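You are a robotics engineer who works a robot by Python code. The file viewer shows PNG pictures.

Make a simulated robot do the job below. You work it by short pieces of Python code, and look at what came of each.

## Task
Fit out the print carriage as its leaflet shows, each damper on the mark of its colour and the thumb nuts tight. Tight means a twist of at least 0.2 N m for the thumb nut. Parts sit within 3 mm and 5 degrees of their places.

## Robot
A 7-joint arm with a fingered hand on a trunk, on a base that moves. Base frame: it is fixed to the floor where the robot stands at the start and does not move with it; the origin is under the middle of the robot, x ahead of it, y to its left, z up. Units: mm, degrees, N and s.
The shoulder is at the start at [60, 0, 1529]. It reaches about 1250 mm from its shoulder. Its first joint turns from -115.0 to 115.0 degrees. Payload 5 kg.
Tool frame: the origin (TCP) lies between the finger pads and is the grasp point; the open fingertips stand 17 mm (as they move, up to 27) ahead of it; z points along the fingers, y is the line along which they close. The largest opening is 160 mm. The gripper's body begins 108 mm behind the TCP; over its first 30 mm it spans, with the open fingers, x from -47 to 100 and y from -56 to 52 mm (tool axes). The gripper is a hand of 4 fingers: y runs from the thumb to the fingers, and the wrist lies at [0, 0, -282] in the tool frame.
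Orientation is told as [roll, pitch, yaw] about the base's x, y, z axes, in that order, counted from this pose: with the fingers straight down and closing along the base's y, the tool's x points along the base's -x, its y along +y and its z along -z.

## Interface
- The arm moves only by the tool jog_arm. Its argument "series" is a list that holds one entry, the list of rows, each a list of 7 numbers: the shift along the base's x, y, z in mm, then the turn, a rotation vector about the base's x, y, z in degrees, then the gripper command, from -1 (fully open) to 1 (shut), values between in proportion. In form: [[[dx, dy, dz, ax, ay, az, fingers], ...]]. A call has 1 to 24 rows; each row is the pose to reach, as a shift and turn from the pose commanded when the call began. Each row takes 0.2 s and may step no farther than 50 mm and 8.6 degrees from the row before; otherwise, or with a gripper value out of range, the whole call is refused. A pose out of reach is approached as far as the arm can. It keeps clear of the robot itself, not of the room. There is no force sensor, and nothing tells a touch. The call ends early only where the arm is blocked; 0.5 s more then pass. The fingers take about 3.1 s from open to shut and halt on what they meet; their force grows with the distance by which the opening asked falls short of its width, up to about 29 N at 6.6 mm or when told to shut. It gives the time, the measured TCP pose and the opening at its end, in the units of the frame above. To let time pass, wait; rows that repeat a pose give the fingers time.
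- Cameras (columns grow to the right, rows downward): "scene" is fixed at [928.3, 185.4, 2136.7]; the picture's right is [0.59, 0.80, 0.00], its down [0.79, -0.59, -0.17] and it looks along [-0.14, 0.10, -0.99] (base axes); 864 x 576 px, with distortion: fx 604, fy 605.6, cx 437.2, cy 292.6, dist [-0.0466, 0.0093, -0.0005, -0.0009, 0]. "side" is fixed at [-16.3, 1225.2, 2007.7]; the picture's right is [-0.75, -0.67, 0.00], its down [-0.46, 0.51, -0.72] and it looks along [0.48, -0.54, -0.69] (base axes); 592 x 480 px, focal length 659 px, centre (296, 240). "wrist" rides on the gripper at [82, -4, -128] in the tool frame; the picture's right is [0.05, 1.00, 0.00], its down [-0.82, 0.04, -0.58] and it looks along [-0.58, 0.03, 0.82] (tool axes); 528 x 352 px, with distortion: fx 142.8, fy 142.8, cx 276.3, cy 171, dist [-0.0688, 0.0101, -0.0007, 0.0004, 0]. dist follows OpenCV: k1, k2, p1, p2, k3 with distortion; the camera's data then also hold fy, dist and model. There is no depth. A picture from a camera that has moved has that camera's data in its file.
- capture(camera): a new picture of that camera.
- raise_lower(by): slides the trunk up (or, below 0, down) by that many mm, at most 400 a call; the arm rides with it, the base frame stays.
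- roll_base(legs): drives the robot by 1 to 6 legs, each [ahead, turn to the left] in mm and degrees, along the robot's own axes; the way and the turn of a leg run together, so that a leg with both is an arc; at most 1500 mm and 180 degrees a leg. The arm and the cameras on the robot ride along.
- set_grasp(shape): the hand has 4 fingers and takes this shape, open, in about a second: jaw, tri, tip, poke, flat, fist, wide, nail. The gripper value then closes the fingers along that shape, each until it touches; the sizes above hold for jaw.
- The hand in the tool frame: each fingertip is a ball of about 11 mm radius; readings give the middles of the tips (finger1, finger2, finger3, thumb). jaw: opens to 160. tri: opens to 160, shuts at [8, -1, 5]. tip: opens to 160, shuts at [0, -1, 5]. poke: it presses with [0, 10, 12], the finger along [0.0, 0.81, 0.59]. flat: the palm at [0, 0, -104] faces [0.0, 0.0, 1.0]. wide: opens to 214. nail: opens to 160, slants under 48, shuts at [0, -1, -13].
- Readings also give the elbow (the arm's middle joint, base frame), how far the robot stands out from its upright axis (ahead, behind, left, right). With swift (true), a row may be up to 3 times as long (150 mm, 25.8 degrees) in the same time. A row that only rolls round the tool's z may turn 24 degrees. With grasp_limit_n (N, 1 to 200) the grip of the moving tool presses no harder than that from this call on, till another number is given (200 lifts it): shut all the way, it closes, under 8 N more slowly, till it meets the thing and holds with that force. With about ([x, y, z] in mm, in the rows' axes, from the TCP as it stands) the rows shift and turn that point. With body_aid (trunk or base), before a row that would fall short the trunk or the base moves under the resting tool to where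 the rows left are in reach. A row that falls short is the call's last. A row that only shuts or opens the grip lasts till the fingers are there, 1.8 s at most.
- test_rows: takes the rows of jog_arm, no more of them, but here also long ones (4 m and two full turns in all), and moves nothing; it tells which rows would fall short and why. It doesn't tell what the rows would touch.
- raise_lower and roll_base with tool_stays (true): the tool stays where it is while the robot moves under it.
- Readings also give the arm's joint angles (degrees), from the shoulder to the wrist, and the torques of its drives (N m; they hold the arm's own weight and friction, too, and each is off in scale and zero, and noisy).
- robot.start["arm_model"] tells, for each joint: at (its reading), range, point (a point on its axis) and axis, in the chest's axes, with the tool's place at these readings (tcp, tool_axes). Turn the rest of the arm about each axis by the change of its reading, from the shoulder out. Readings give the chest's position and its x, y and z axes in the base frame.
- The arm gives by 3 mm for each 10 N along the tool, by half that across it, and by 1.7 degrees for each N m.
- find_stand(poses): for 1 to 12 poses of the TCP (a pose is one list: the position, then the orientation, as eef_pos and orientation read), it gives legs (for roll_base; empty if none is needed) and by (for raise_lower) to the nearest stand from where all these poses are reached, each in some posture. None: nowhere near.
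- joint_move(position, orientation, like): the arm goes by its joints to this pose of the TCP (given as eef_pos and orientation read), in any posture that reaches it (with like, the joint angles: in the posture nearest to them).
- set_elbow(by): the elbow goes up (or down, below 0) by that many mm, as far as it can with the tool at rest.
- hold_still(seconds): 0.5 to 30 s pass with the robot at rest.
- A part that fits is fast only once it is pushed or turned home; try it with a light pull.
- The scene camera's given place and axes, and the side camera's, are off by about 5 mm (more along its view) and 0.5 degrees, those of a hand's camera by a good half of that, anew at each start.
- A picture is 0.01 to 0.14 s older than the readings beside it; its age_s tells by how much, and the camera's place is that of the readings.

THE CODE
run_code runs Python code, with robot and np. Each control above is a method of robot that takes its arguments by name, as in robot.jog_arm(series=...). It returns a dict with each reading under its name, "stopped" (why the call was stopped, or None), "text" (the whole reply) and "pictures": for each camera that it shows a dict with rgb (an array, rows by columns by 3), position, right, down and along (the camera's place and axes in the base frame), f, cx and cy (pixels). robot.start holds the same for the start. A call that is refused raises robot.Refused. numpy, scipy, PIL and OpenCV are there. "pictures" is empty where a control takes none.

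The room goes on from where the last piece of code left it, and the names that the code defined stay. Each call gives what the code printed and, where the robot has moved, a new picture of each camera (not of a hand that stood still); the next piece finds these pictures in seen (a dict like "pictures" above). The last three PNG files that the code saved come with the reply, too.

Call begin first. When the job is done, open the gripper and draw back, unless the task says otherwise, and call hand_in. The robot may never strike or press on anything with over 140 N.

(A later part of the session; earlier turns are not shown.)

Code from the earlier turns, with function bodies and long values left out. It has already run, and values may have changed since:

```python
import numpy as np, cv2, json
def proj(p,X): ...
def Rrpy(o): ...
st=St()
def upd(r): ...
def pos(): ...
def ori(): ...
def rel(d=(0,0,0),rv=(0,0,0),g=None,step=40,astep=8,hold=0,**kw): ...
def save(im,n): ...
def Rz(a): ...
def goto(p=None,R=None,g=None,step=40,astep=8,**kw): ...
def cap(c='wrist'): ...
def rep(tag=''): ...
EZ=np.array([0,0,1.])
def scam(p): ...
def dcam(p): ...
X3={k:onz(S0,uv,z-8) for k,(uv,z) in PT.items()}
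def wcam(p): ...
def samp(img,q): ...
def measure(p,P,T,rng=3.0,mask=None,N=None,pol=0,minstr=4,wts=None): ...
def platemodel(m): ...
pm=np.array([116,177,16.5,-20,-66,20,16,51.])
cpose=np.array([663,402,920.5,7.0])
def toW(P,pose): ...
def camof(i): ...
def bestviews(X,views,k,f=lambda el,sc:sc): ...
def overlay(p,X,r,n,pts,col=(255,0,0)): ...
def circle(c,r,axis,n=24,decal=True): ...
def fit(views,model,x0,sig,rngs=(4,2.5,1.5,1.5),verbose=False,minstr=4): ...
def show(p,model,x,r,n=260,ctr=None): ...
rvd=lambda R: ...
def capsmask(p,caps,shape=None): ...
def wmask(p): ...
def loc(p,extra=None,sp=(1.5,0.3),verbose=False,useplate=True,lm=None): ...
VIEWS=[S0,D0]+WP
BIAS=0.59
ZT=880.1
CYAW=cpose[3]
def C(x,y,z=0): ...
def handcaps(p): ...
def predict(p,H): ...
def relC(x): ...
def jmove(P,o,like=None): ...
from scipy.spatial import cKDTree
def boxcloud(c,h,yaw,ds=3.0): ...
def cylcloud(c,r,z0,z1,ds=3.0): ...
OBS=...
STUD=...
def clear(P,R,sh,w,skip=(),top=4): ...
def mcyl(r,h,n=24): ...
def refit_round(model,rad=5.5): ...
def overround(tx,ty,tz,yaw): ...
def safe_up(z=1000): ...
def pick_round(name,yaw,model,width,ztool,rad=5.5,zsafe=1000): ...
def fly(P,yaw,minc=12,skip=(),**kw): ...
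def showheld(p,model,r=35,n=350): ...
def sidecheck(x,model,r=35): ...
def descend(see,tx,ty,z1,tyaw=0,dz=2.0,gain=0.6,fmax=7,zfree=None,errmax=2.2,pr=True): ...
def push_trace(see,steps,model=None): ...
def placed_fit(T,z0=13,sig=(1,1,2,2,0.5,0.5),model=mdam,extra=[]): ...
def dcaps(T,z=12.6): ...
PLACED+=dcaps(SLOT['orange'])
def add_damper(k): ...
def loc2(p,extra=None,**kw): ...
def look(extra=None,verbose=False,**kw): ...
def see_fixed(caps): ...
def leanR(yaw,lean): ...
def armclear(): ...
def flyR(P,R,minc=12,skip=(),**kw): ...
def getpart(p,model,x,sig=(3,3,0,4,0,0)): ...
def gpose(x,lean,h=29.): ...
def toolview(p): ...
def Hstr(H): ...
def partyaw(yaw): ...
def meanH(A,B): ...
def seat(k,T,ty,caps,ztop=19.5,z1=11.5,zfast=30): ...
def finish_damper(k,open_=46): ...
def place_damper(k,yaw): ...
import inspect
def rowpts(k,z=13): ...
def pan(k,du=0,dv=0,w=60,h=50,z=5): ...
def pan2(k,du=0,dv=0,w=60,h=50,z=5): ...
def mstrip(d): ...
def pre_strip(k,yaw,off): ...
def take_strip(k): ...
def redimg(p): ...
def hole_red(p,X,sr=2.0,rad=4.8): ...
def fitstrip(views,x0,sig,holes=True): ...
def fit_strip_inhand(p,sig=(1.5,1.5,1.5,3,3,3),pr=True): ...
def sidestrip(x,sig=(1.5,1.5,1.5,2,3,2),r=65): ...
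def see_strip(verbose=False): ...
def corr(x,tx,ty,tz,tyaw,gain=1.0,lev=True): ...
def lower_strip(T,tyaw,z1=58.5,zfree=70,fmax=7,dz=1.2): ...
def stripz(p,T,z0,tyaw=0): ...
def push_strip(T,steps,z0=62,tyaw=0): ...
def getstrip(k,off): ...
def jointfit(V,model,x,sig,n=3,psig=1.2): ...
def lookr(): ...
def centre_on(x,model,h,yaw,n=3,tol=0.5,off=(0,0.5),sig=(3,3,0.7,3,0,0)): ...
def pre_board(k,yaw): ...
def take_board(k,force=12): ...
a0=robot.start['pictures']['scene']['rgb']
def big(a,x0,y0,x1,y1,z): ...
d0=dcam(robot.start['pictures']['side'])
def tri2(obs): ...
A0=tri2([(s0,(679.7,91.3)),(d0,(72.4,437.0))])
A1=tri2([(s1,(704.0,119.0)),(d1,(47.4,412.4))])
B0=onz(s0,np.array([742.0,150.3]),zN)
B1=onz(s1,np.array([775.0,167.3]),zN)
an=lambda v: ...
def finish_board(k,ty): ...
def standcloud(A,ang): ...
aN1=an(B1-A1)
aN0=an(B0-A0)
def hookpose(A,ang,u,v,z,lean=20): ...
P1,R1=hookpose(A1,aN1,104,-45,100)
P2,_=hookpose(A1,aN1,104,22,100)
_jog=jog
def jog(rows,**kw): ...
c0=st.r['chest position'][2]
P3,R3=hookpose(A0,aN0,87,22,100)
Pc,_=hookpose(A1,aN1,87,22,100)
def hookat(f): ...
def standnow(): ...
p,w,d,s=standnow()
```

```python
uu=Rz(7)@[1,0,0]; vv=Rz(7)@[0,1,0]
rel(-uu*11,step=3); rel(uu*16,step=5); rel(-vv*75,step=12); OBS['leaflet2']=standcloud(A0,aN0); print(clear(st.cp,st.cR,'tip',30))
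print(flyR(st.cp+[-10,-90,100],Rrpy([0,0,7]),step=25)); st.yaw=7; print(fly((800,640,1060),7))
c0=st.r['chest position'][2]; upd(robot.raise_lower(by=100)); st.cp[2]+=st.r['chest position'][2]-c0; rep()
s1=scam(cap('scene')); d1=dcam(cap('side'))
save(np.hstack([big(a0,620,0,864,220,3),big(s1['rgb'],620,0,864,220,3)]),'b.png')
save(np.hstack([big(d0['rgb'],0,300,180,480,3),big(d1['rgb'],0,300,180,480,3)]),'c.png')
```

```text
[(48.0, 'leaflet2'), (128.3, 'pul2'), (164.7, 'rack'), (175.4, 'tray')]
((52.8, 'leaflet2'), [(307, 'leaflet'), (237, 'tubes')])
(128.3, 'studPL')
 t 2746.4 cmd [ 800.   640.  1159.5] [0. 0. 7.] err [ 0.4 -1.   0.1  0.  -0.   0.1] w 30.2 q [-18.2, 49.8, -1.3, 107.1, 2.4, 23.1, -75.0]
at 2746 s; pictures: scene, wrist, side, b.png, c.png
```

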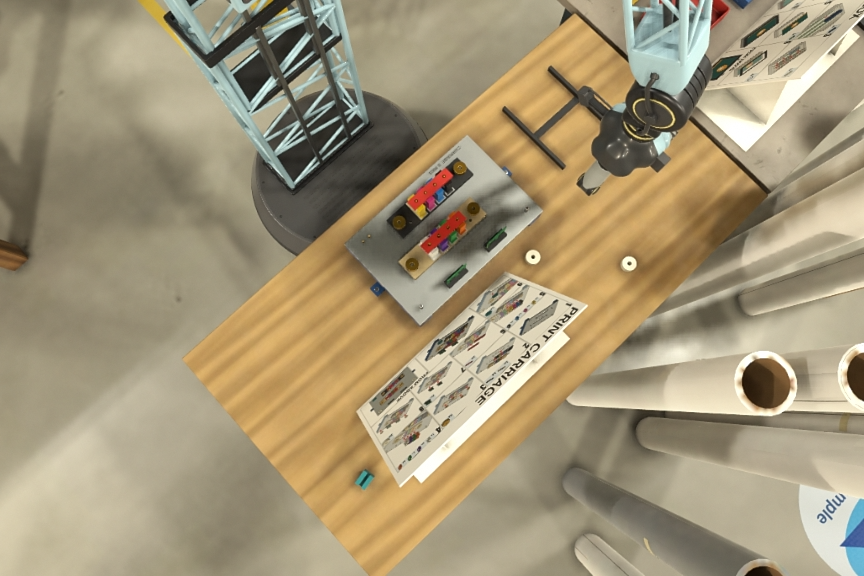

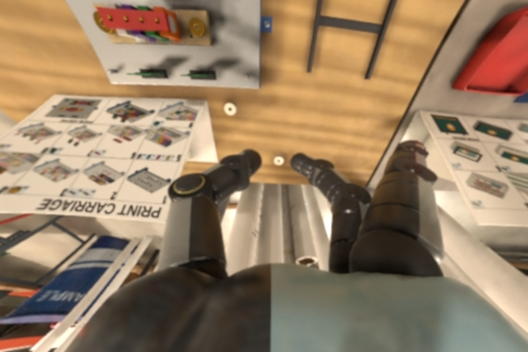

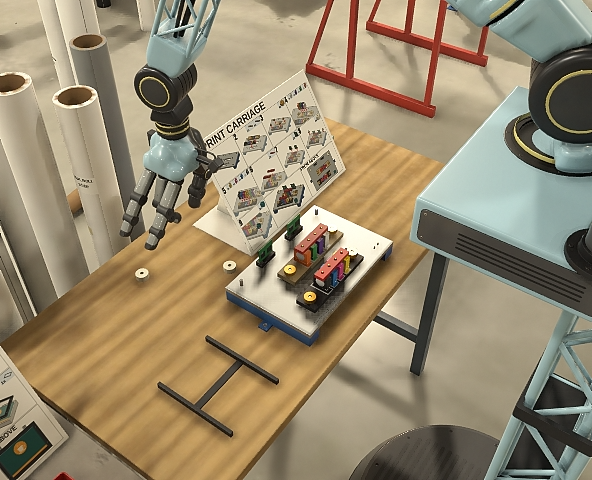

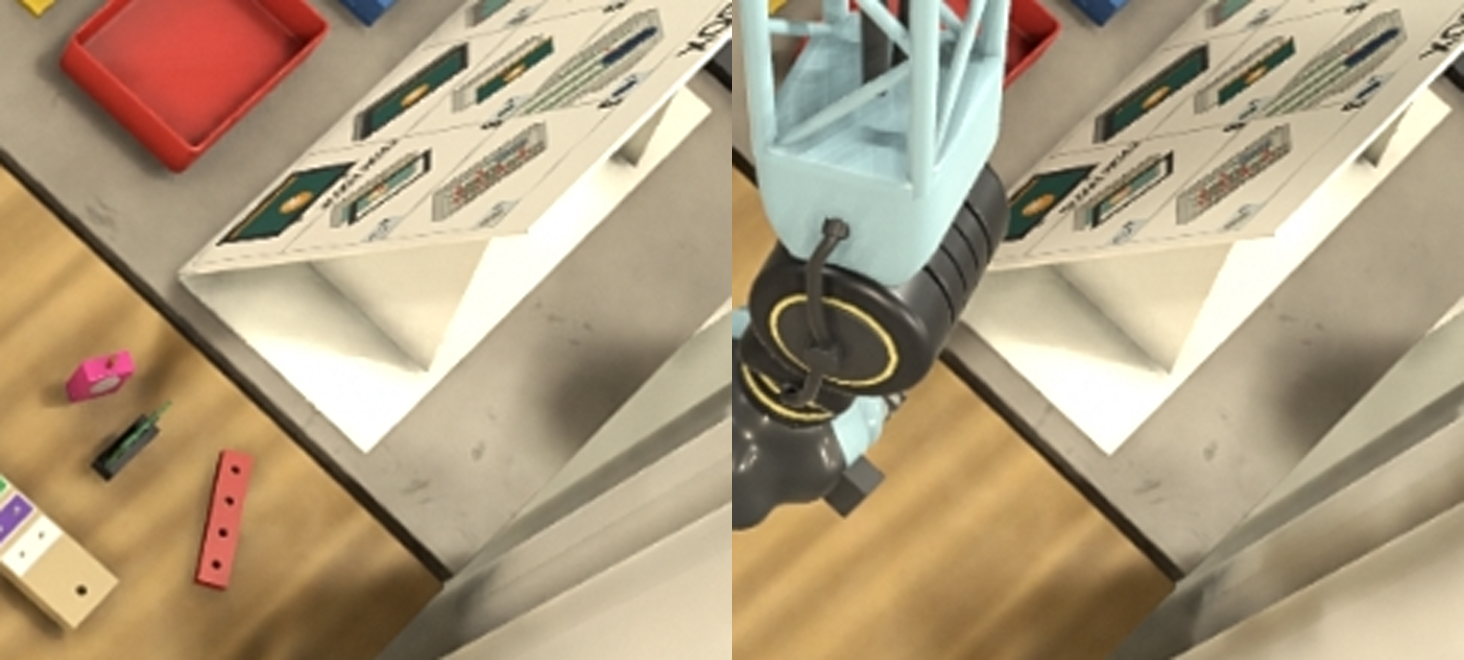

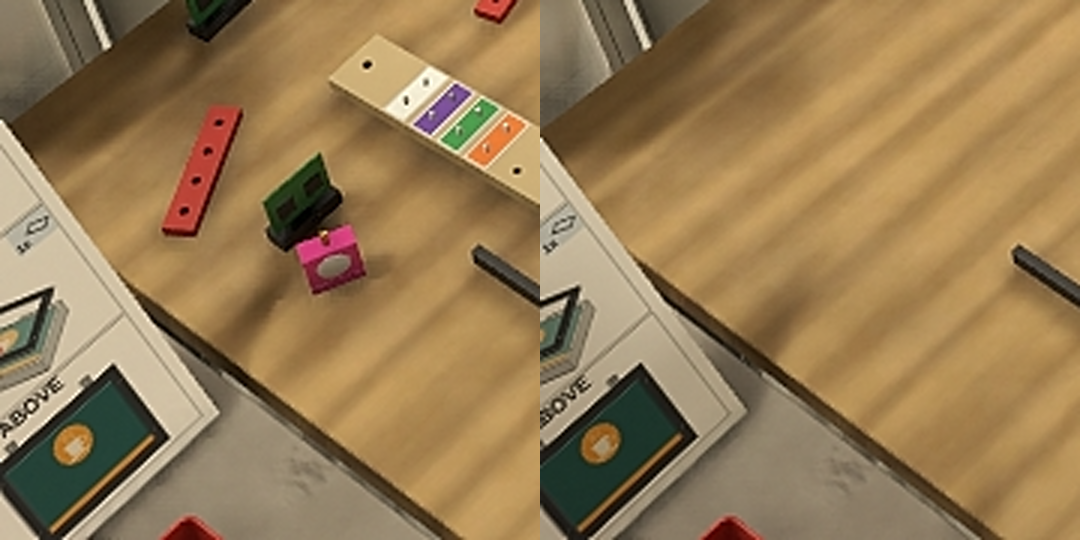

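```python
jmove([800,640,1160],[0,0,7],like=st.r['joint angles'])
def droopclear(P,R,skip=()):
    if np.ndim(R)==0: R=Rrpy([0,0,R])
    f=np.linspace(0,1,8)[:,None]; Q=np.vstack([np.array([x,94,4.])*(1-f)+np.array([x,88,-45.])*f for x in(30,-30)])@R.T+P
    return min((round(float(cKDTree(v).query(Q)[0].min()-12),1),k) for k,v in OBS.items() if k not in skip)
for nm,P,skip in [('pul1',np.r_[X3['pul1'][:2],ZT-2],('pul1',)),('pul2',np.r_[X3['pul2'][:2],ZT-2],('pul2',)),('PL',C(88.3,150.5,-1),('studPL','plate','pul1')),('PR',C(88.3,-150.3,-1),('studPR','plate'))]:
    print(nm)
    for yw in range(-250,100,20):
        c=clear(P,yw,'nail',42,skip,2); 
        if c[0][0]>3: print('  ',yw,c,droopclear(P,yw,[s for s in skip if s!='plate']))
print(STUD)
```

```text
jm t 2747.2 cmd [ 800.  640. 1160.] [0. 0. 7.] err [0.5 0.3 0.2 0.  0.  0.1] w 30.2 q [-18.3, 49.7, -1.3, 107.2, 2.4, 23.2, -74.9]
pul1
pul2
   -250 [(60.7, 'pul1'), (76.4, 'plate')] (81.6, 'pul1')
   -230 [(49.5, 'pul1'), (71.9, 'plate')] (79.7, 'pul1')
   -210 [(49.1, 'pul1'), (72.5, 'leaflet')] (79.2, 'pul1')
   -190 [(62.1, 'pul1'), (62.7, 'leaflet')] (82.3, 'pul1')
   -170 [(64.4, 'leaflet'), (99.6, 'pul1')] (94.1, 'leaflet')
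   -150 [(64.3, 'leaflet'), (109.4, 'tubes')] (91.5, 'leaflet')
   -130 [(84.6, 'tubes'), (86.7, 'leaflet')] (102.0, 'leaflet')
   -110 [(86.6, 'tubes'), (126.9, 'leaflet')] (116.5, 'tubes')
   -90 [(82.4, 'tubes'), (129.3, 'plate')] (110.9, 'tubes')
   -70 [(101.8, 'tubes'), (117.4, 'pul1')] (120.0, 'tubes')
   -50 [(102.4, 'tubes'), (105.5, 'pul1')] (132.5, 'tubes')
   -30 [(105.8, 'pul1'), (108.4, 'tubes')] (132.8, 'tubes')
   -10 [(118.2, 'pul1'), (123.2, 'leaflet')] (150.1, 'tubes')
   10 [(120.5, 'leaflet'), (137.0, 'plate')] (178.3, 'tubes')
   30 [(126.1, 'leaflet'), (136.5, 'plate')] (164.0, 'rack')
   50 [(120.6, 'leaflet'), (121.5, 'rack')] (141.6, 'rack')
   70 [(105.0, 'rack'), (106.5, 'plate')] (117.4, 'plate')
   90 [(75.9, 'plate'), (97.6, 'pul1')] (101.4, 'plate')
PL
   -250 [(3.2, 'headK'), (6.4, 'headT')] (-9.9, 'plate')
   -130 [(12.2, 'leaflet'), (15.4, 'boardL')] (3.9, 'plate')
   -110 [(22.2, 'leaflet'), (35.4, 'boardL')] (31.4, 'plate')
   -90 [(53.6, 'boardL'), (59.9, 'leaflet')] (50.3, 'plate')
   -70 [(41.4, 'headT'), (41.8, 'studTL')] (50.4, 'plate')
   -50 [(23.2, 'headT'), (23.6, 'studTL')] (50.1, 'plate')
   -30 [(11.7, 'headT'), (18.0, 'studTL')] (49.8, 'plate')
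   -10 [(3.8, 'boardL'), (17.5, 'bpins')] (29.4, 'rack')
   30 [(4.0, 'boardL'), (18.2, 'bpins')] (28.8, 'rack')
   50 [(23.1, 'boardL'), (34.1, 'rack')] (10.3, 'plate')
   70 [(41.9, 'boardL'), (43.8, 'headK')] (-9.1, 'plate')
PR
   -250 [(18.7, 'leaflet'), (22.3, 'headT')] (-10.3, 'plate')
   -230 [(25.4, 'leaflet'), (35.8, 'boardR')] (-9.6, 'plate')
   -210 [(16.5, 'boardR'), (29.8, 'bpins')] (20.5, 'plate')
   90 [(4.5, 'studTR'), (4.9, 'headT')] (-10.1, 'plate')
{'TL': (np.float64(16.65956323325686), np.float64(65.01676785388126)), 'TR': (np.float64(16.65956323325686), np.float64(-104.98323214611874)), 'KL': (np.float64(-65.3174673051388), np.float64(105.139591059815)), 'KR': (np.float64(-65.3174673051388), np.float64(-64.860408940185)), 'PL': (88.3, 150.7), 'PR': (88.3, -150.3)}
at 2747 s; pictures: scene, wrist, side
```

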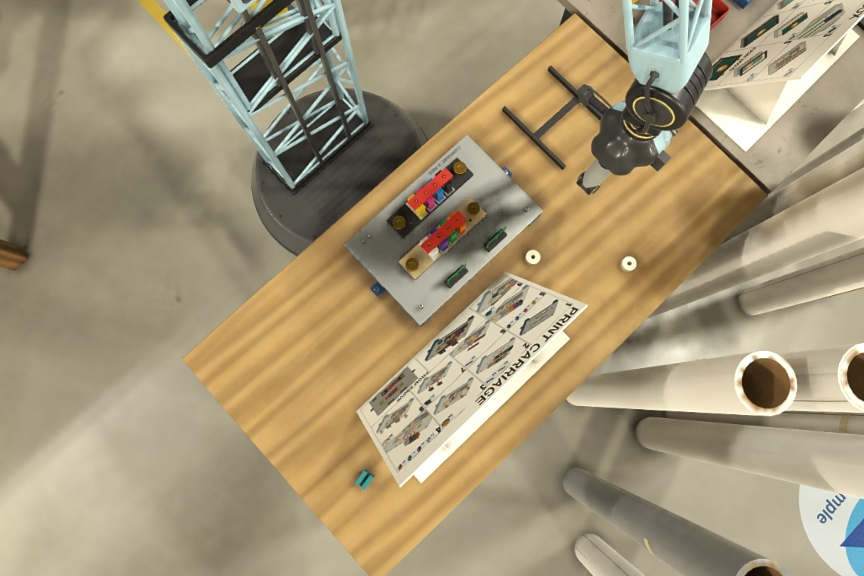

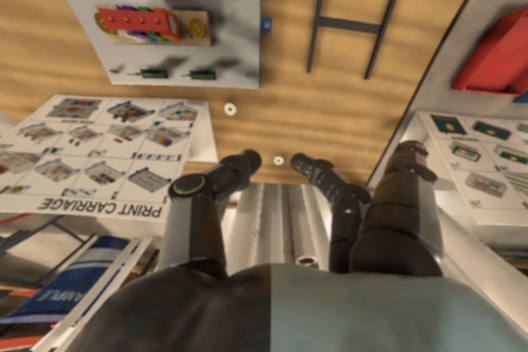

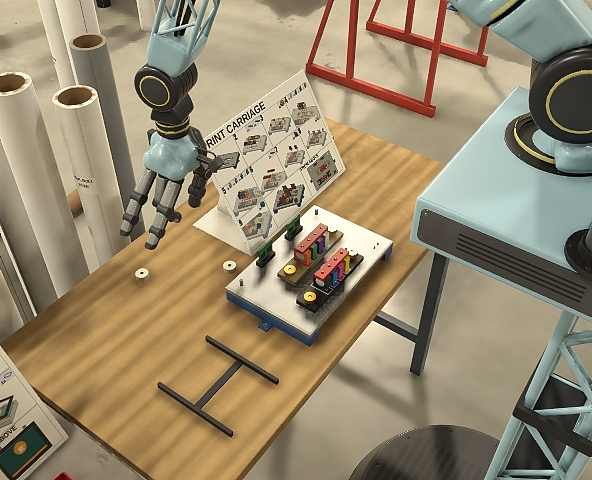

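```python
P=np.r_[X3['pul1'][:2],ZT-2]; print(relC(np.r_[X3['pul1'],0,0,0]))
for yw in range(-60,30,6): print(yw,clear(P,yw,'nail',40,('pul1',),3),droopclear(P,yw,('pul1',)))
Lc=(OBS['leaflet']-cpose[:3])@Rz(CYAW); print(Lc.min(0),Lc.max(0)); Lp=(OBS['plate']-cpose[:3])@Rz(CYAW); print(Lp.min(0),Lp.max(0))
m_=(Lc[:,2]<-30)&(Lc[:,1]>20); print(Lc[m_].min(0),Lc[m_].max(0))
save(np.hstack([big(s1['rgb'],470,200,600,320,5),big(d1['rgb'],180,200,310,320,5)]),'a.png')
```

```text
[168.54  97.69 -25.35  -6.4    0.     0.  ]
-60 [(-15.5, 'boardL'), (-15.2, 'plate'), (-6.4, 'bpins')] (60.4, 'leaflet')
-54 [(-15.5, 'plate'), (-12.4, 'boardL'), (-0.9, 'bpins')] (70.4, 'leaflet')
-48 [(-15.4, 'plate'), (-8.6, 'boardL'), (5.9, 'bpins')] (80.2, 'leaflet')
-42 [(-12.8, 'plate'), (-4.3, 'boardL'), (6.6, 'bpins')] (85.0, 'pul2')
-36 [(-8.2, 'plate'), (0.7, 'boardL'), (10.0, 'bpins')] (79.2, 'plate')
-30 [(-3.2, 'plate'), (6.5, 'boardL'), (12.0, 'leaflet')] (70.5, 'plate')
-24 [(2.4, 'plate'), (6.8, 'leaflet'), (12.8, 'boardL')] (61.6, 'plate')
-18 [(1.5, 'leaflet'), (8.5, 'plate'), (19.5, 'boardL')] (52.5, 'plate')
-12 [(-3.1, 'leaflet'), (15.1, 'plate'), (26.5, 'boardL')] (43.3, 'plate')
-6 [(-7.6, 'leaflet'), (21.8, 'plate'), (30.7, 'boardL')] (33.9, 'plate')
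0 [(-11.8, 'leaflet'), (25.3, 'plate'), (26.9, 'boardL')] (24.4, 'plate')
6 [(-15.1, 'leaflet'), (16.3, 'plate'), (23.7, 'boardL')] (14.8, 'plate')
12 [(-15.9, 'leaflet'), (7.4, 'plate'), (21.8, 'boardL')] (5.1, 'plate')
18 [(-16.3, 'leaflet'), (-0.9, 'plate'), (21.4, 'boardL')] (-4.6, 'plate')
24 [(-16.1, 'leaflet'), (-6.3, 'plate'), (13.6, 'studPL')] (-10.4, 'plate')
[ 151.67 -385.81  -38.34] [344.46  35.74 226.17]
[-115.  -175.   -38.5] [115.  175.    0.5]
[151.67  20.   -36.63] [343.39  35.21 -31.02]
at 2747 s; pictures: a.png
```

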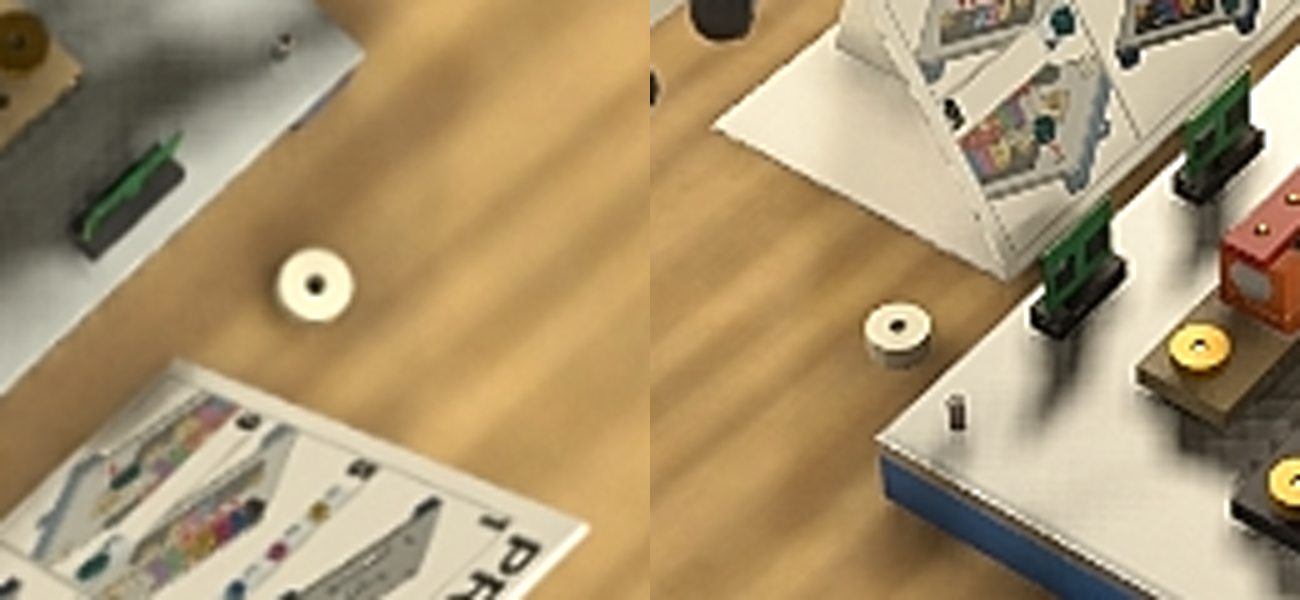

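```python
def postcentre(p,T,zs=(4,7,10,13)):
    w=wcam(p); out=[]
    for z in zs:
        X=C(*T,z); d=X-w['position']; U=np.cross(d,EZ); U/=np.linalg.norm(U); a=np.arange(-11,11.01,0.25)
        g=samp(w['rgb'].astype(np.float32),proj(w,X+a[:,None]*U)[None])[0].mean(1); gr=np.gradient(g)
        L=(a>-6.8)&(a<-1.5); Rr=(a>1.5)&(a<6.8)
        wl=np.clip(-gr*L-0.5*(-gr*L).max(),0,None); wr=np.clip(gr*Rr-0.5*(gr*Rr).max(),0,None)
        out.append(((wl*a).sum()/wl.sum(),(wr*a).sum()/wr.sum()))
    o=np.array(out); return U,o
VP={'PL':[],'PR':[]}
print(fly(C(88,170,130),7)); upd(robot.set_elbow(by=300))
for off,yw in [((15,0,70),7),((0,-10,75),-50),((-10,-10,75),-100)]:
    print(fly(C(88+off[0],150+off[1],off[2]),yw,minc=10)); VP['PL'].append(look(verbose=True))
print(fly(C(60,150,135),-100)); print(fly(C(60,-150,135),-100))
for off,yw in [((-15,-10,75),-130),((-10,5,75),-180),((0,5,75),-235)]:
    print(fly(C(88+off[0],-150+off[1],off[2]+30),yw,minc=10)); print(fly(C(88+off[0],-150+off[1],off[2]),yw,minc=10)); VP['PR'].append(look(verbose=True))
ims=[]
for k in VP:
    row=[]
    for p in VP[k]:
        U,o=postcentre(p,STUD[k]); print(k,Rz(CYAW).T@U,np.round(o.mean(1),2),np.round(o[:,1]-o[:,0],1))
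        pts=np.vstack([circle(C(*STUD[k],z),4,EZ,12)[0] for z in(0.5,19)]); row.append(overlay(wcam(p),C(*STUD[k],9),22,350,pts))
    ims.append(np.hstack(row))
save(np.vstack(ims),'a.png')
```

```text
(84.4, 'boardL')
(30.7, 'boardL')
loc [-2.03 -0.34 -1.42  0.1   0.07  0.07] sd [0.5  0.33 0.89] edges 49 0.09 pts 0 0 | read [-2.14 -0.73 -1.63]
(29.4, 'boardL')
loc [-0.24 -0.02 -0.09 -0.19 -0.01 -0.04] sd [0.61 1.49 0.59] edges 38 0.12 pts 0 0 | read [-0.85 -1.52 -0.83]
(38.7, 'leaflet')
loc [ 0.61 -1.14  0.53 -0.06  0.19  0.07] sd [0.32 0.61 0.39] edges 42 0.07 pts 1 0.02 | read [ 1.49 -0.81 -0.33]
(45.9, 'leaflet')
(48.2, 'leaflet')
(39.9, 'leaflet')
(25.8, 'leaflet')
loc [ 0.54 -0.74 -0.27 -0.11 -0.13 -0.13] sd [1.28 0.64 1.14] edges 15 0.03 pts 0 0 | read [ 0.63 -0.32  1.07]
(35.5, 'leaflet')
(30.3, 'boardR')
loc [-0.43 -0.02 -0.45  0.    0.09  0.  ] sd [0.48 0.39 0.9 ] edges 46 0.1 pts 1 0.0 | read [-1.26  0.42  1.17]
(32.6, 'boardR')
(42.7, 'studPR')
loc [0. 0. 0. 0. 0. 0.] sd [1.5 1.5 1.5] edges 0 0 pts 0 0 | read [-1.6  -2.3  -0.43]
PL [ 0.08 -1.    0.  ] [0.46 0.75 0.85 0.13] [11.5 11.2 11.1  9.5]
PL [-0.75 -0.66  0.  ] [0.45 0.5  0.43 0.32] [6.4 6.9 7.7 8.1]
PL [-0.99  0.14  0.  ] [-1.3  -1.48 -1.59 -1.81] [7.  7.4 7.6 8.2]
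PR [-0.76  0.65  0.  ] [0.55 0.44 0.38 0.53] [6.8 6.2 5.8 6.2]
PR [-0.  1.  0.] [ 0.91  0.44 -1.01 -0.89] [11.3 12.5  9.3  9.6]
PR [0.84 0.55 0.  ] [0.61 1.19 1.5  0.5 ] [11.7 10.5 10.   5.4]
at 2765 s; pictures: scene, wrist, side, a.png
```

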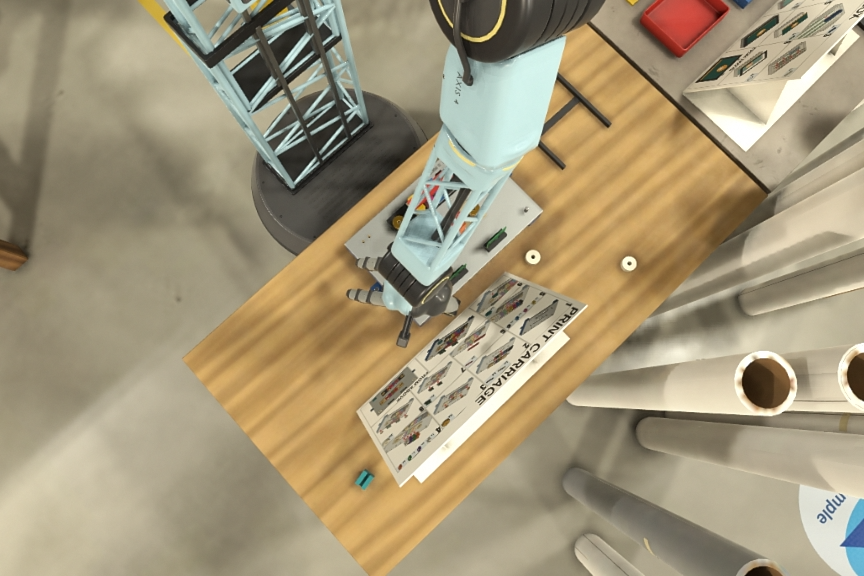

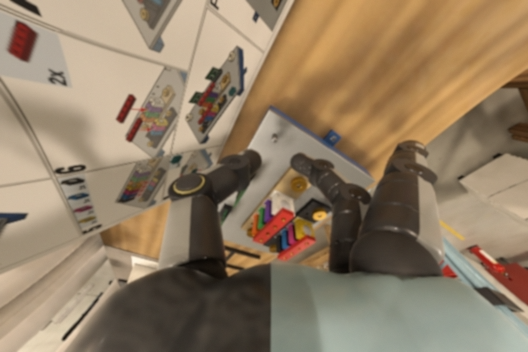

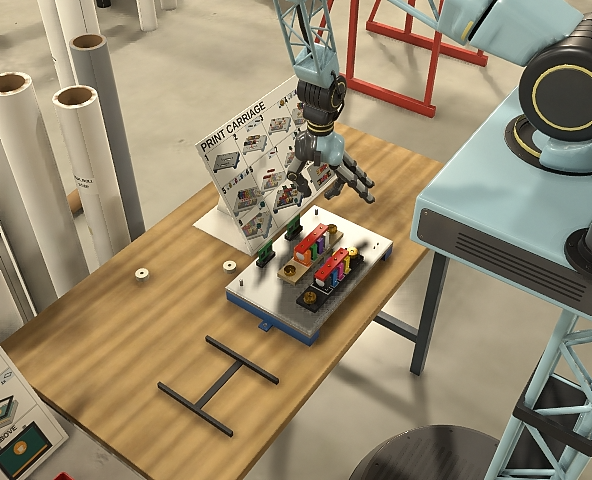

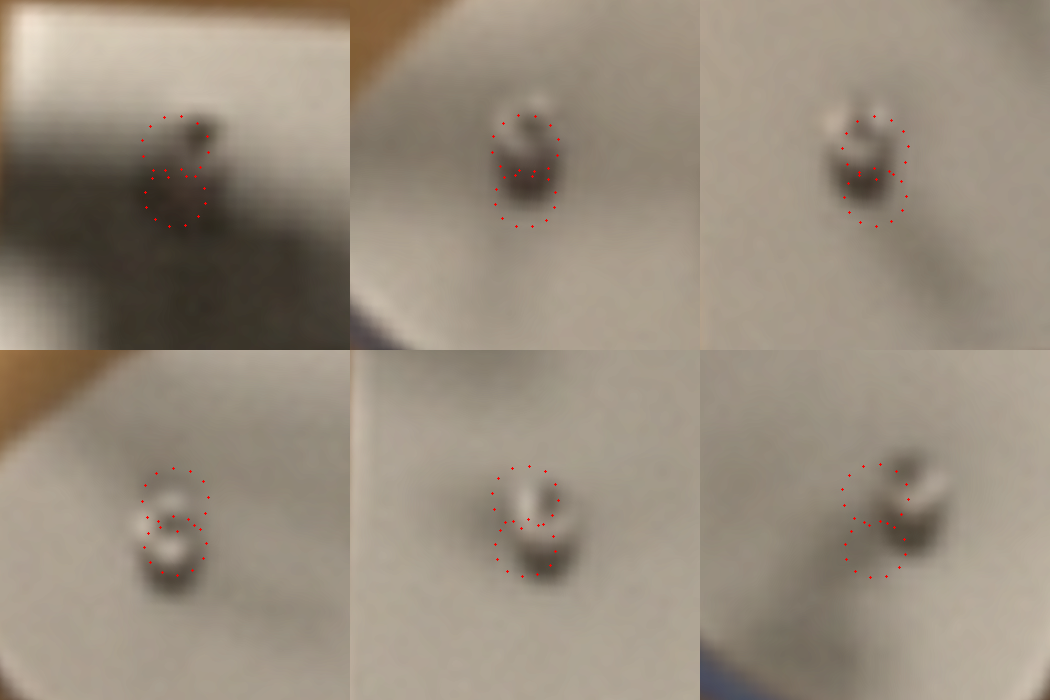

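```python
def postshow(k,T,n=6):
    L=bestviews(C(*T,9),VIEWS,40,f=lambda el,sc:sc*np.cos(np.radians(el))**0.7); out=[]; azs=[]
    for s_,el,w in L:
        d=(w['position']-C(*T,9))@Rz(CYAW); az=np.degrees(np.arctan2(d[1],d[0]))
        if any(abs((az-a+180)%360-180)<12 for a in azs): continue
        azs.append(az); out.append((el,az,w))
        if len(out)==n: break
    return out
PV={k:postshow(k,T) for k,T in [('PL',(90,148.3)),('PR',(90,-148.3))]}
def drawposts(TT,h=20,r=4):
    rows=[]
    for k in PV:
        pts=np.vstack([circle(C(*TT[k],z),r,EZ,12)[0] for z in(0.5,h)]); row=[overlay(w,C(*TT[k],9),22,260,pts) for el,az,w in PV[k]]
        row+=[np.zeros_like(row[0])]*(6-len(row)); rows.append(np.hstack(row)); print(k,[(round(el),round(az),round(float(np.linalg.norm(w['position']-C(*TT[k],9))))) for el,az,w in PV[k]])
    save(np.vstack(rows),'a.png')
drawposts({'PL':(90,148.3),'PR':(90,-148.3)})
```

```text
Traceback (most recent call last):
  File "code150", line 10, in <module>
    PV={k:postshow(k,T) for k,T in [('PL',(90,148.3)),('PR',(90,-148.3))]}
          ~~~~~~~~^^^^^
  File "code150", line 3, in postshow
    L=bestviews(C(*T,9),VIEWS,40,f=lambda el,sc:sc*np.cos(np.radians(el))**0.7); out=[]; azs=[]
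  File "code18", line 26, in bestviews
    w=wcam(p)
  File "code17", line 4, in wcam
    cp=p.get('vp',p['cp']); cR=p.get('vR',p['cR']); return setcam(p,cp+cR@HE_p,HE_R@cR.T)
                  ~^^^^^^
KeyError: 'cp'
at 2765 s; pictures: none, as the robot has not moved
```

```python
def postshow(k,T,n=6):
    L=bestviews(C(*T,9),VIEWS[2:],40,f=lambda el,sc:sc*np.cos(np.radians(el))**0.7); out=[]; azs=[]
    for s_,el,w in L:
        d=(w['position']-C(*T,9))@Rz(CYAW); az=np.degrees(np.arctan2(d[1],d[0]))
        if any(abs((az-a+180)%360-180)<12 for a in azs): continue
        azs.append(az); out.append((el,az,w))
        if len(out)==n: break
    return out
PV={k:postshow(k,T) for k,T in [('PL',(90,148.3)),('PR',(90,-148.3))]}
def drawposts(TT,h=20,r=4):
    rows=[]
    for k in PV:
        pts=np.vstack([circle(C(*TT[k],z),r,EZ,12)[0] for z in(0.5,h)]); row=[overlay(w,C(*TT[k],9),22,260,pts) for el,az,w in PV[k]]
        row+=[np.zeros_like(row[0])]*(6-len(row)); rows.append(np.hstack(row)); print(k,[(round(el),round(az),round(float(np.linalg.norm(w['position']-C(*TT[k],9))))) for el,az,w in PV[k]])
    row=[]
    for k in PV:
        pts=np.vstack([circle(C(*TT[k],z),r,EZ,12)[0] for z in(0.5,h)]); row+=[overlay(c,C(*TT[k],9),22,260,pts) for c in(camof(0),camof(1),d1)]
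    save(np.vstack(rows+[np.hstack(row)]),'a.png')
drawposts({'PL':(90,148.3),'PR':(90,-148.3)})
```

```text
PL [(52, -104, 239), (31, 108, 328), (47, 140, 223), (28, -141, 295), (69, 170, 203), (54, 80, 213)]
PR [(50, 103, 245), (30, 147, 281), (56, 167, 224), (37, -140, 277), (47, 134, 259), (26, 115, 323)]
at 2765 s; pictures: a.png
```

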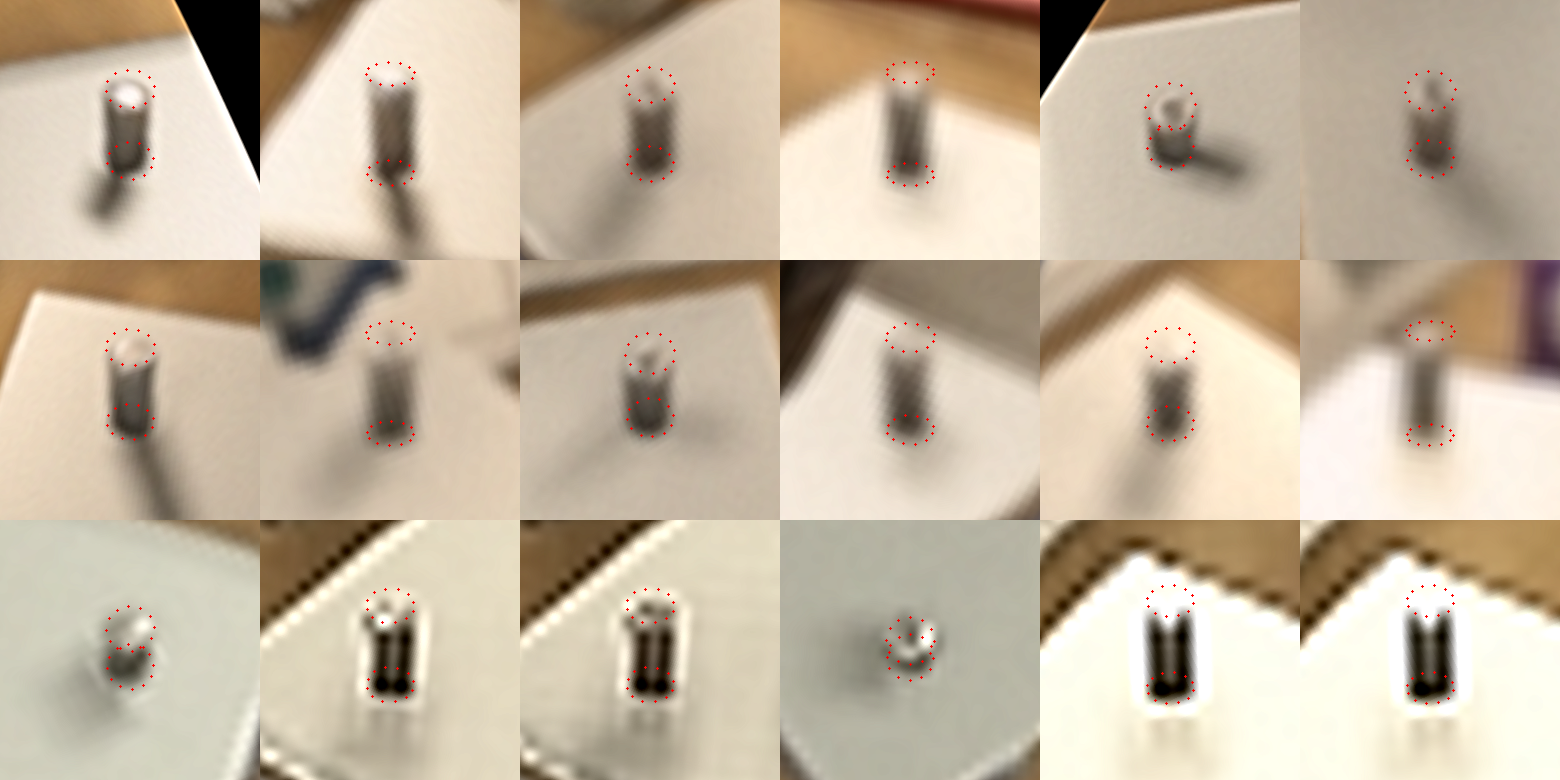

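```python
def darkoff(w,T):
    o=[]
    for z in(5,7,9):
        X=C(*T,z); d=X-w['position']; U=np.cross(d,EZ); U/=np.linalg.norm(U); a=np.arange(-8,8.01,0.25)
        g=samp(w['rgb'].astype(np.float32),proj(w,X+a[:,None]*U)[None])[0].mean(1); bg=np.interp(a,[-7.5,7.5],[g[:4].mean(),g[-4:].mean()]); k=np.clip(bg-g,0,None); k=np.clip(k/k.max()-0.3,0,0.4)
        o.append((k*a).sum()/k.sum())
    return (Rz(CYAW).T@U)[:2],np.mean(o)
for k,T in [('PL',(90,148.3)),('PR',(90,-148.3))]:
    L=[darkoff(w,T) for el,az,w in postshow(k,T,12) if el<66]+[darkoff(camof(1),T)]; A=np.array([l[0] for l in L]); b=np.array([l[1] for l in L])
    dx=np.linalg.lstsq(A,b,rcond=None)[0]; print(k,np.array(T)+dx,np.round(b-A@dx,2)); STUD[k]=tuple(np.array(T)+dx)
    OBS['stud'+k]=cylcloud(C(*STUD[k],0),4,19) if False else boxcloud(C(*STUD[k],10),np.array([4,4,9.5]),CYAW)
mpul=lambda d:mcyl(15,13.5)
print(fly(C(60,-150,135),-215)); print(fly(C(40,120,140),-170)); print(fly((760,650,1060),-150)); print(fly((950,680,1010),-150)); upd(robot.set_elbow(by=300))
t1=pick_round('pul2',-150,mpul,30,-15.5,zsafe=1000); save(showheld(st.p,mpul,30,450),'a.png'); rep()
```

```text
PL [ 89.47 148.31] [-0.12  0.05 -0.05 -0.17 -0.13 -0.09  0.29  0.11]
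PR [  89.9  -147.78] [ 0.19  0.49 -0.08 -0.21  0.09 -0.9   0.2 ]
(48.4, 'boardR')
(60.5, 'stripT')
(80.2, 'stripT')
(63.9, 'leaflet')
recheck (array([-1.88, -0.28,  0.  ]), 117) [(64.3, 'leaflet'), (109.4, 'tubes'), (138.1, 'pul1'), (175.0, 'plate')]
seen at [-0.18  0.37  0.  ]
hover [953.27 675.85 893.79] left [-0.   -0.42  0.12] sd [0.66 0.43 1.29]
hover [953.28 675.84 893.79] left [ 0.04 -0.4   0.12] sd [0.73 0.47 1.24]
[(3.8, 3.7, 0.0), (2.8, 3.0, 0.5), (1.8, 1.8, 0.2), (0.8, 0.6, 1.0), (-0.2, -0.1, 0.3), (-1.2, -1.0, 1.7), (-2.2, -1.9, 2.4), (-3.2, -2.7, 4.7)]
before [  0.07   1.11 -15.68] [ -0.06   1.13 -15.5 ]
in hand [ -0.49  -0.67 -15.5 ] [-0.14 -0.49] (1, np.float64(0.02), 22, np.float64(0.24)) 23.1
 t 2790.9 cmd [953.22 676.49 931.88] [   0.    0. -150.] err [ 0.18  0.81 -1.58  0.17  0.1  -0.  ] w 23.1 q [-19.7, 83.4, -8.1, 64.3, 15.2, 33.3, 72.9]
at 2791 s; pictures: scene, wrist, side, a.png
```

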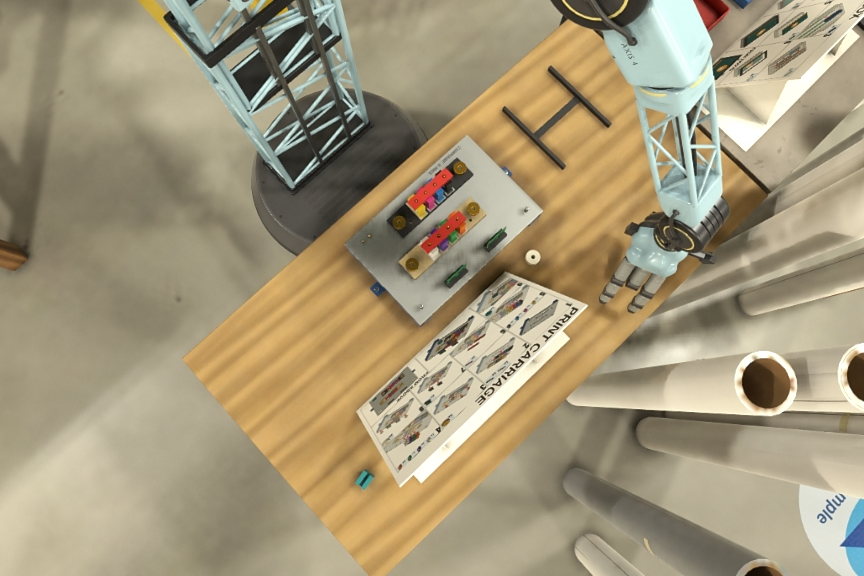

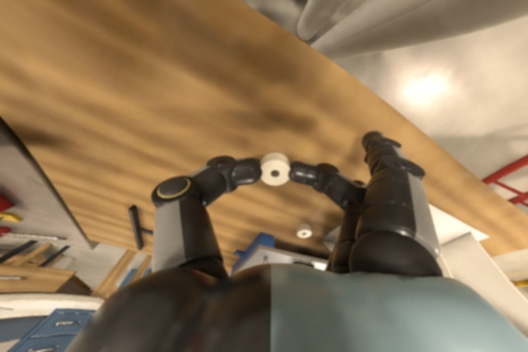

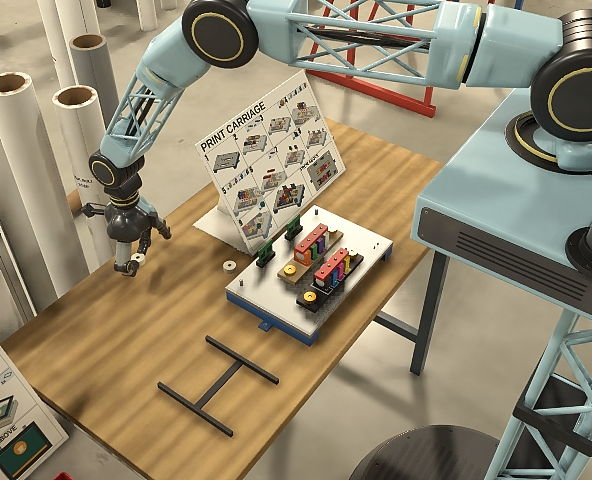

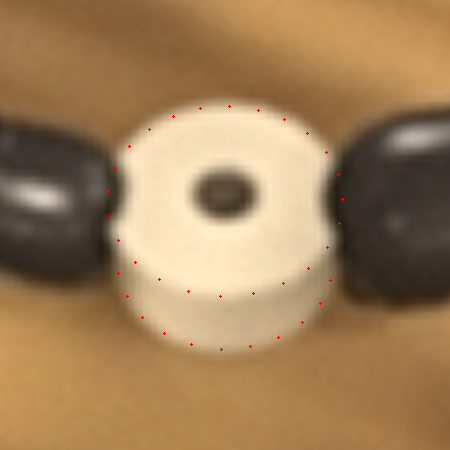

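```python
src_=inspect.getsource(loc).replace('>95)','>st.gthr)'); st.gthr=95; exec(src_,globals())
for th in(95,70,55):
    st.gthr=th; print(th)
    for p in VP['PR']+VP['PL']:
        q=dict(p); loc2(q,PLACED,verbose=True)
st.gthr=65; q=dict(VP['PR'][2]); loc2(q,PLACED); w=wcam(q); P,T,N=platemodel(pm); im=cv2.resize(q['rgb'],None,fx=2,fy=2,interpolation=cv2.INTER_CUBIC)
for uv in proj(w,toW(P,cpose)):
    if np.abs(uv).max()<1000: cv2.circle(im,(int(uv[0]*2+.5),int(uv[1]*2+.5)),1,(255,0,0),-1)
save(im,'a.png'); print(q['rgb'][150,280],q['rgb'][140,260])
```

```text
95
loc [ 0.54 -0.74 -0.27 -0.11 -0.13 -0.13] sd [1.28 0.64 1.14] edges 15 0.03 pts 0 0 | read [ 0.63 -0.32  1.07]
loc [-0.43 -0.02 -0.45  0.    0.09  0.  ] sd [0.48 0.39 0.9 ] edges 46 0.1 pts 1 0.0 | read [-1.26  0.42  1.17]
loc [0. 0. 0. 0. 0. 0.] sd [1.5 1.5 1.5] edges 0 0 pts 0 0 | read [-1.6  -2.3  -0.43]
loc [-2.03 -0.34 -1.42  0.1   0.07  0.07] sd [0.5  0.33 0.89] edges 49 0.09 pts 0 0 | read [-2.14 -0.73 -1.63]
loc [-0.24 -0.02 -0.09 -0.19 -0.01 -0.04] sd [0.61 1.49 0.59] edges 38 0.12 pts 0 0 | read [-0.85 -1.52 -0.83]
loc [ 0.61 -1.14  0.53 -0.06  0.19  0.07] sd [0.32 0.61 0.39] edges 42 0.07 pts 1 0.02 | read [ 1.49 -0.81 -0.33]
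70
loc [ 1.99 -0.98 -1.86 -0.2  -0.42 -0.14] sd [1.27 0.64 1.13] edges 19 0.07 pts 0 0 | read [ 0.63 -0.32  1.07]
loc [-0.43 -0.02 -0.45  0.    0.09  0.  ] sd [0.48 0.39 0.9 ] edges 46 0.1 pts 1 0.0 | read [-1.26  0.42  1.17]
loc [0. 0. 0. 0. 0. 0.] sd [1.5 1.5 1.5] edges 0 0 pts 0 0 | read [-1.6  -2.3  -0.43]
loc [-2.01 -0.36 -1.44  0.1   0.07  0.07] sd [0.51 0.33 0.89] edges 50 0.09 pts 0 0 | read [-2.14 -0.73 -1.63]
loc [-0.24 -0.02 -0.09 -0.19 -0.01 -0.04] sd [0.61 1.49 0.59] edges 38 0.12 pts 0 0 | read [-0.85 -1.52 -0.83]
loc [ 0.61 -1.14  0.53 -0.06  0.19  0.07] sd [0.32 0.61 0.39] edges 42 0.07 pts 1 0.02 | read [ 1.49 -0.81 -0.33]
55
loc [ 1.99 -0.98 -1.86 -0.2  -0.42 -0.14] sd [1.27 0.64 1.13] edges 19 0.07 pts 0 0 | read [ 0.63 -0.32  1.07]
loc [-0.43 -0.02 -0.45  0.    0.09  0.  ] sd [0.48 0.39 0.9 ] edges 46 0.1 pts 1 0.0 | read [-1.26  0.42  1.17]
loc [0. 0. 0. 0. 0. 0.] sd [1.5 1.5 1.5] edges 0 0 pts 0 0 | read [-1.6  -2.3  -0.43]
loc [-2.01 -0.36 -1.44  0.1   0.07  0.07] sd [0.51 0.33 0.89] edges 50 0.09 pts 0 0 | read [-2.14 -0.73 -1.63]
loc [-0.24 -0.02 -0.09 -0.19 -0.01 -0.04] sd [0.61 1.49 0.59] edges 38 0.12 pts 0 0 | read [-0.85 -1.52 -0.83]
loc [ 0.61 -1.14  0.53 -0.06  0.19  0.07] sd [0.32 0.61 0.39] edges 42 0.07 pts 1 0.02 | read [ 1.49 -0.81 -0.33]
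[164 153 138] [180 170 154]
at 2791 s; pictures: a.png
```

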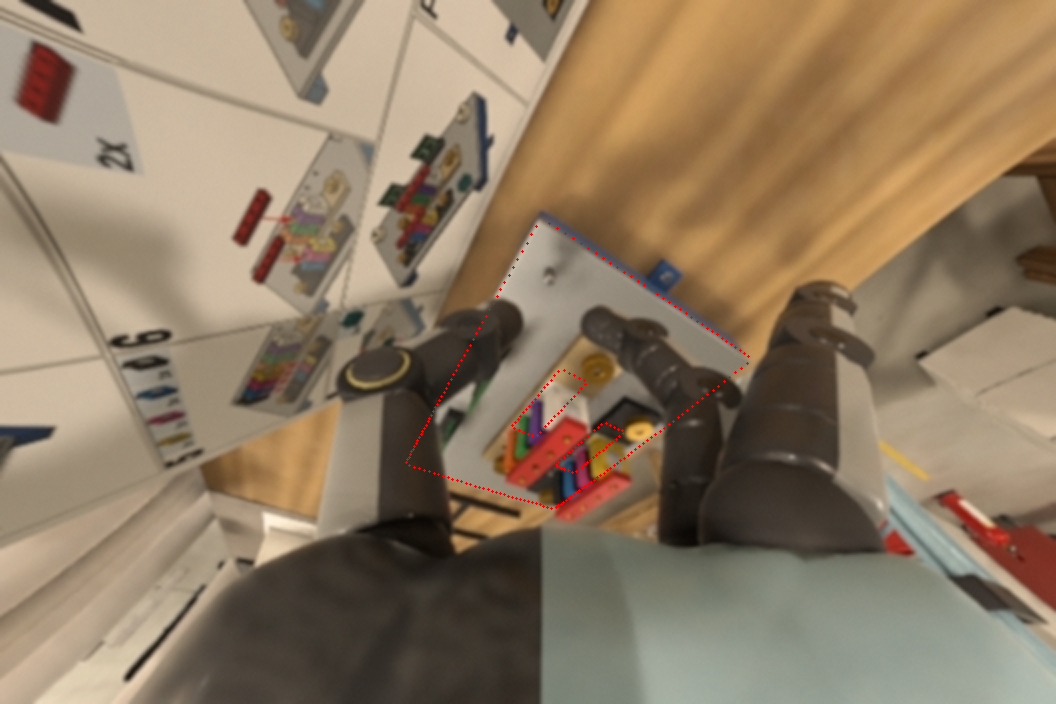

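```python
st.gthr=95; print(pm)
P,T,N=platemodel(pm); outer=(np.abs(np.abs(P[:,0])-pm[0]/2*1)<1.5)|(np.abs(P[:,0])>110)|(np.abs(P[:,1])>170); R=Rz(cpose[3])
res=[]
for p in VIEWS[2:]:
    w=wcam(p); mk=wmask(p)
    for t in (4.,):
        Pw=toW(P-[0,0,t],cpose); v=w['position']-Pw; Nw=N@R.T; cs_=(v*Nw).sum(1)/np.linalg.norm(v,axis=1)
        q,n,ok,pk,d=measure(w,Pw,T@R.T,3.0,mk,Nw,pol=-1,minstr=8); ok&=outer&(cs_>0.1)&(np.linalg.norm(v,axis=1)<260)
        dz=((proj(w,Pw-[0,0,1])-proj(w,Pw))*n).sum(1)
        for i in np.where(ok)[0]: res.append((abs(N[i,1])>0.5,cs_[i],d[i],dz[i]))
res=np.array(res,float)
for sh in(0,1):
    for lo,hi in[(0.1,0.25),(0.25,0.4),(0.4,0.55),(0.55,0.9)]:
        m_=(res[:,0]==sh)&(res[:,1]>lo)&(res[:,1]<=hi)
        if m_.sum()>5: print('short' if sh else 'long',lo,hi,m_.sum(),'px off',np.percentile(res[m_,2],[25,50,75]),'px/mm',np.median(res[m_,3]).round(2),'t',4+np.median(res[m_,2]/res[m_,3]).round(1))
print(BIAS)
```

```text
[114.38 174.45  16.66 -19.98 -65.32  20.14  15.68  50.5 ]
short 0.1 0.25 23 px off [-3.03 -2.78 -2.52] px/mm 0.36 t -3.7
short 0.25 0.4 61 px off [-1.29 -0.9  -0.31] px/mm 0.29 t 1.4
short 0.4 0.55 49 px off [-2.12 -1.58 -1.12] px/mm 0.36 t -0.5
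0.59
at 2791 s; pictures: none, as the robot has not moved
```

```python
PULCAPS=[((0,0,-4),(0,0,-10),17)]
def mpost_for(cam,X,r=3.5):
    d=cam['position']-X; d/=np.linalg.norm(d); h=d*[1,1,0]; h/=np.linalg.norm(h); U=np.cross(h,EZ); P=[];T=[]
    for z in np.arange(2,12.1,2):
        for s_ in(-1,1): P.append(s_*r*U+[0,0,z]); T.append(EZ)
    for a in np.radians([-50,-25,0,25,50]*2): P.append(r*(np.cos(a)*h+np.sin(a)*U)); T.append(-np.sin(a)*h+np.cos(a)*U)
    Nn=np.tile(d,(len(P),1)); E=[np.array(P),np.array(T,float),Nn,Nn]; return lambda dd:E
def aimpost(k,pr=True):
    "hand pose from the reading, corrected by the post in the wrist picture and the pulley in the side picture"
    p=cap(); p['vp']=p['tcp'].copy(); p['vR']=p['cR'].copy(); st.p=p; X=C(*STUD[k],0.5); d=dcam(cap('side')); w=wcam(p); m_=mpost_for(w,X)
    mk=wmask(p)|capsmask(w,[(p['vp']+p['vR']@st.H[0]-[0,0,5],p['vp']+p['vR']@st.H[0]-[0,0,9],15)])
    xp=fit([(w,mk)],m_,np.r_[X,0,0,0],[3,3,0,0,0,0],rngs=(3,2,1.5)); i1=st.fitinfo
    x=predict(p,st.H); xs=fit([(d,capsmask(d,handcaps(p)[:-1]))],mpul,x,[3,3,0,0,0,0],rngs=(2,1.5,1.2)); i2=st.fitinfo
    # hand error e: post appears at X-e (along the wrist ray), pulley at x+e (along the side ray)
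    r1=X-w['position']; r2=x[:3]-d['position']; A=[];b=[]
    for r_,o,sd in((r1,-(xp[:3]-X),0.35),(r2,xs[:3]-x[:3],0.6)):
        M=np.c_[np.eye(2),-r_[:2]/r_[2]]; A.append(M/sd); b.append(o[:2]/sd)
    A.append(np.eye(3)/1.3); b.append(np.zeros(3)); e=np.linalg.lstsq(np.vstack(A),np.concatenate(b),rcond=None)[0]
    if pr: print('wrist',-(xp[:2]-X[:2]),i1,'side',xs[:2]-x[:2],i2,'e',e,'read-cmd',p['tcp']-p['cp'])
    save(np.hstack([show(w,m_,xp,25,450),show(d,mpul,xs,40,450,ctr=(X+x[:3])/2)]),'a.png')
    p['vp']=p['tcp']+e; st.e=e; x=predict(p,st.H); c=relC(x); print('pulley rel post',c[:2]-STUD[k],'top z',c[2]); return x
YR=-213
safe_up(1010); print(fly((770,660,1065),-170,step=35)); upd(robot.set_elbow(by=300)); print(fly(C(40,120,140),YR,step=35)); print(fly(C(60,-150,135),YR,step=35)); upd(robot.set_elbow(by=300))
refit_round(mpul); print(fly(overround(*STUD['PR'],100,YR),YR,step=20)); print(fly(overround(*STUD['PR'],62,YR),YR,step=10)); x=aimpost('PR'); rep()
```

```text
(64.2, 'leaflet')
(79.6, 'd_blue')
(77.7, 'stripT')
in hand [  0.16  -0.57 -15.5 ] [-0.07 -2.22] (1, np.float64(0.06), 22, np.float64(0.41)) 23.0
(50.6, 'boardR')
(26.6, 'boardR')
wrist [0.78 1.81] [(6, 0.05)] side [-0.11  0.99] [(20, 0.08)] e [ 0.52  1.52 -0.04] read-cmd [-0.25 -0.05 -1.33]
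pulley rel post [0.43 1.43] top z 60.630705952160156
 t 2801.0 cmd [770.15 268.25 965.23] [  0.   0. 147.] err [-0.25 -0.05 -1.33  0.    0.    0.1 ] w 23.0 q [16.6, 68.5, -2.3, 107.5, 28.5, 4.6, 83.8]
at 2801 s; pictures: scene, wrist, side, a.png
```

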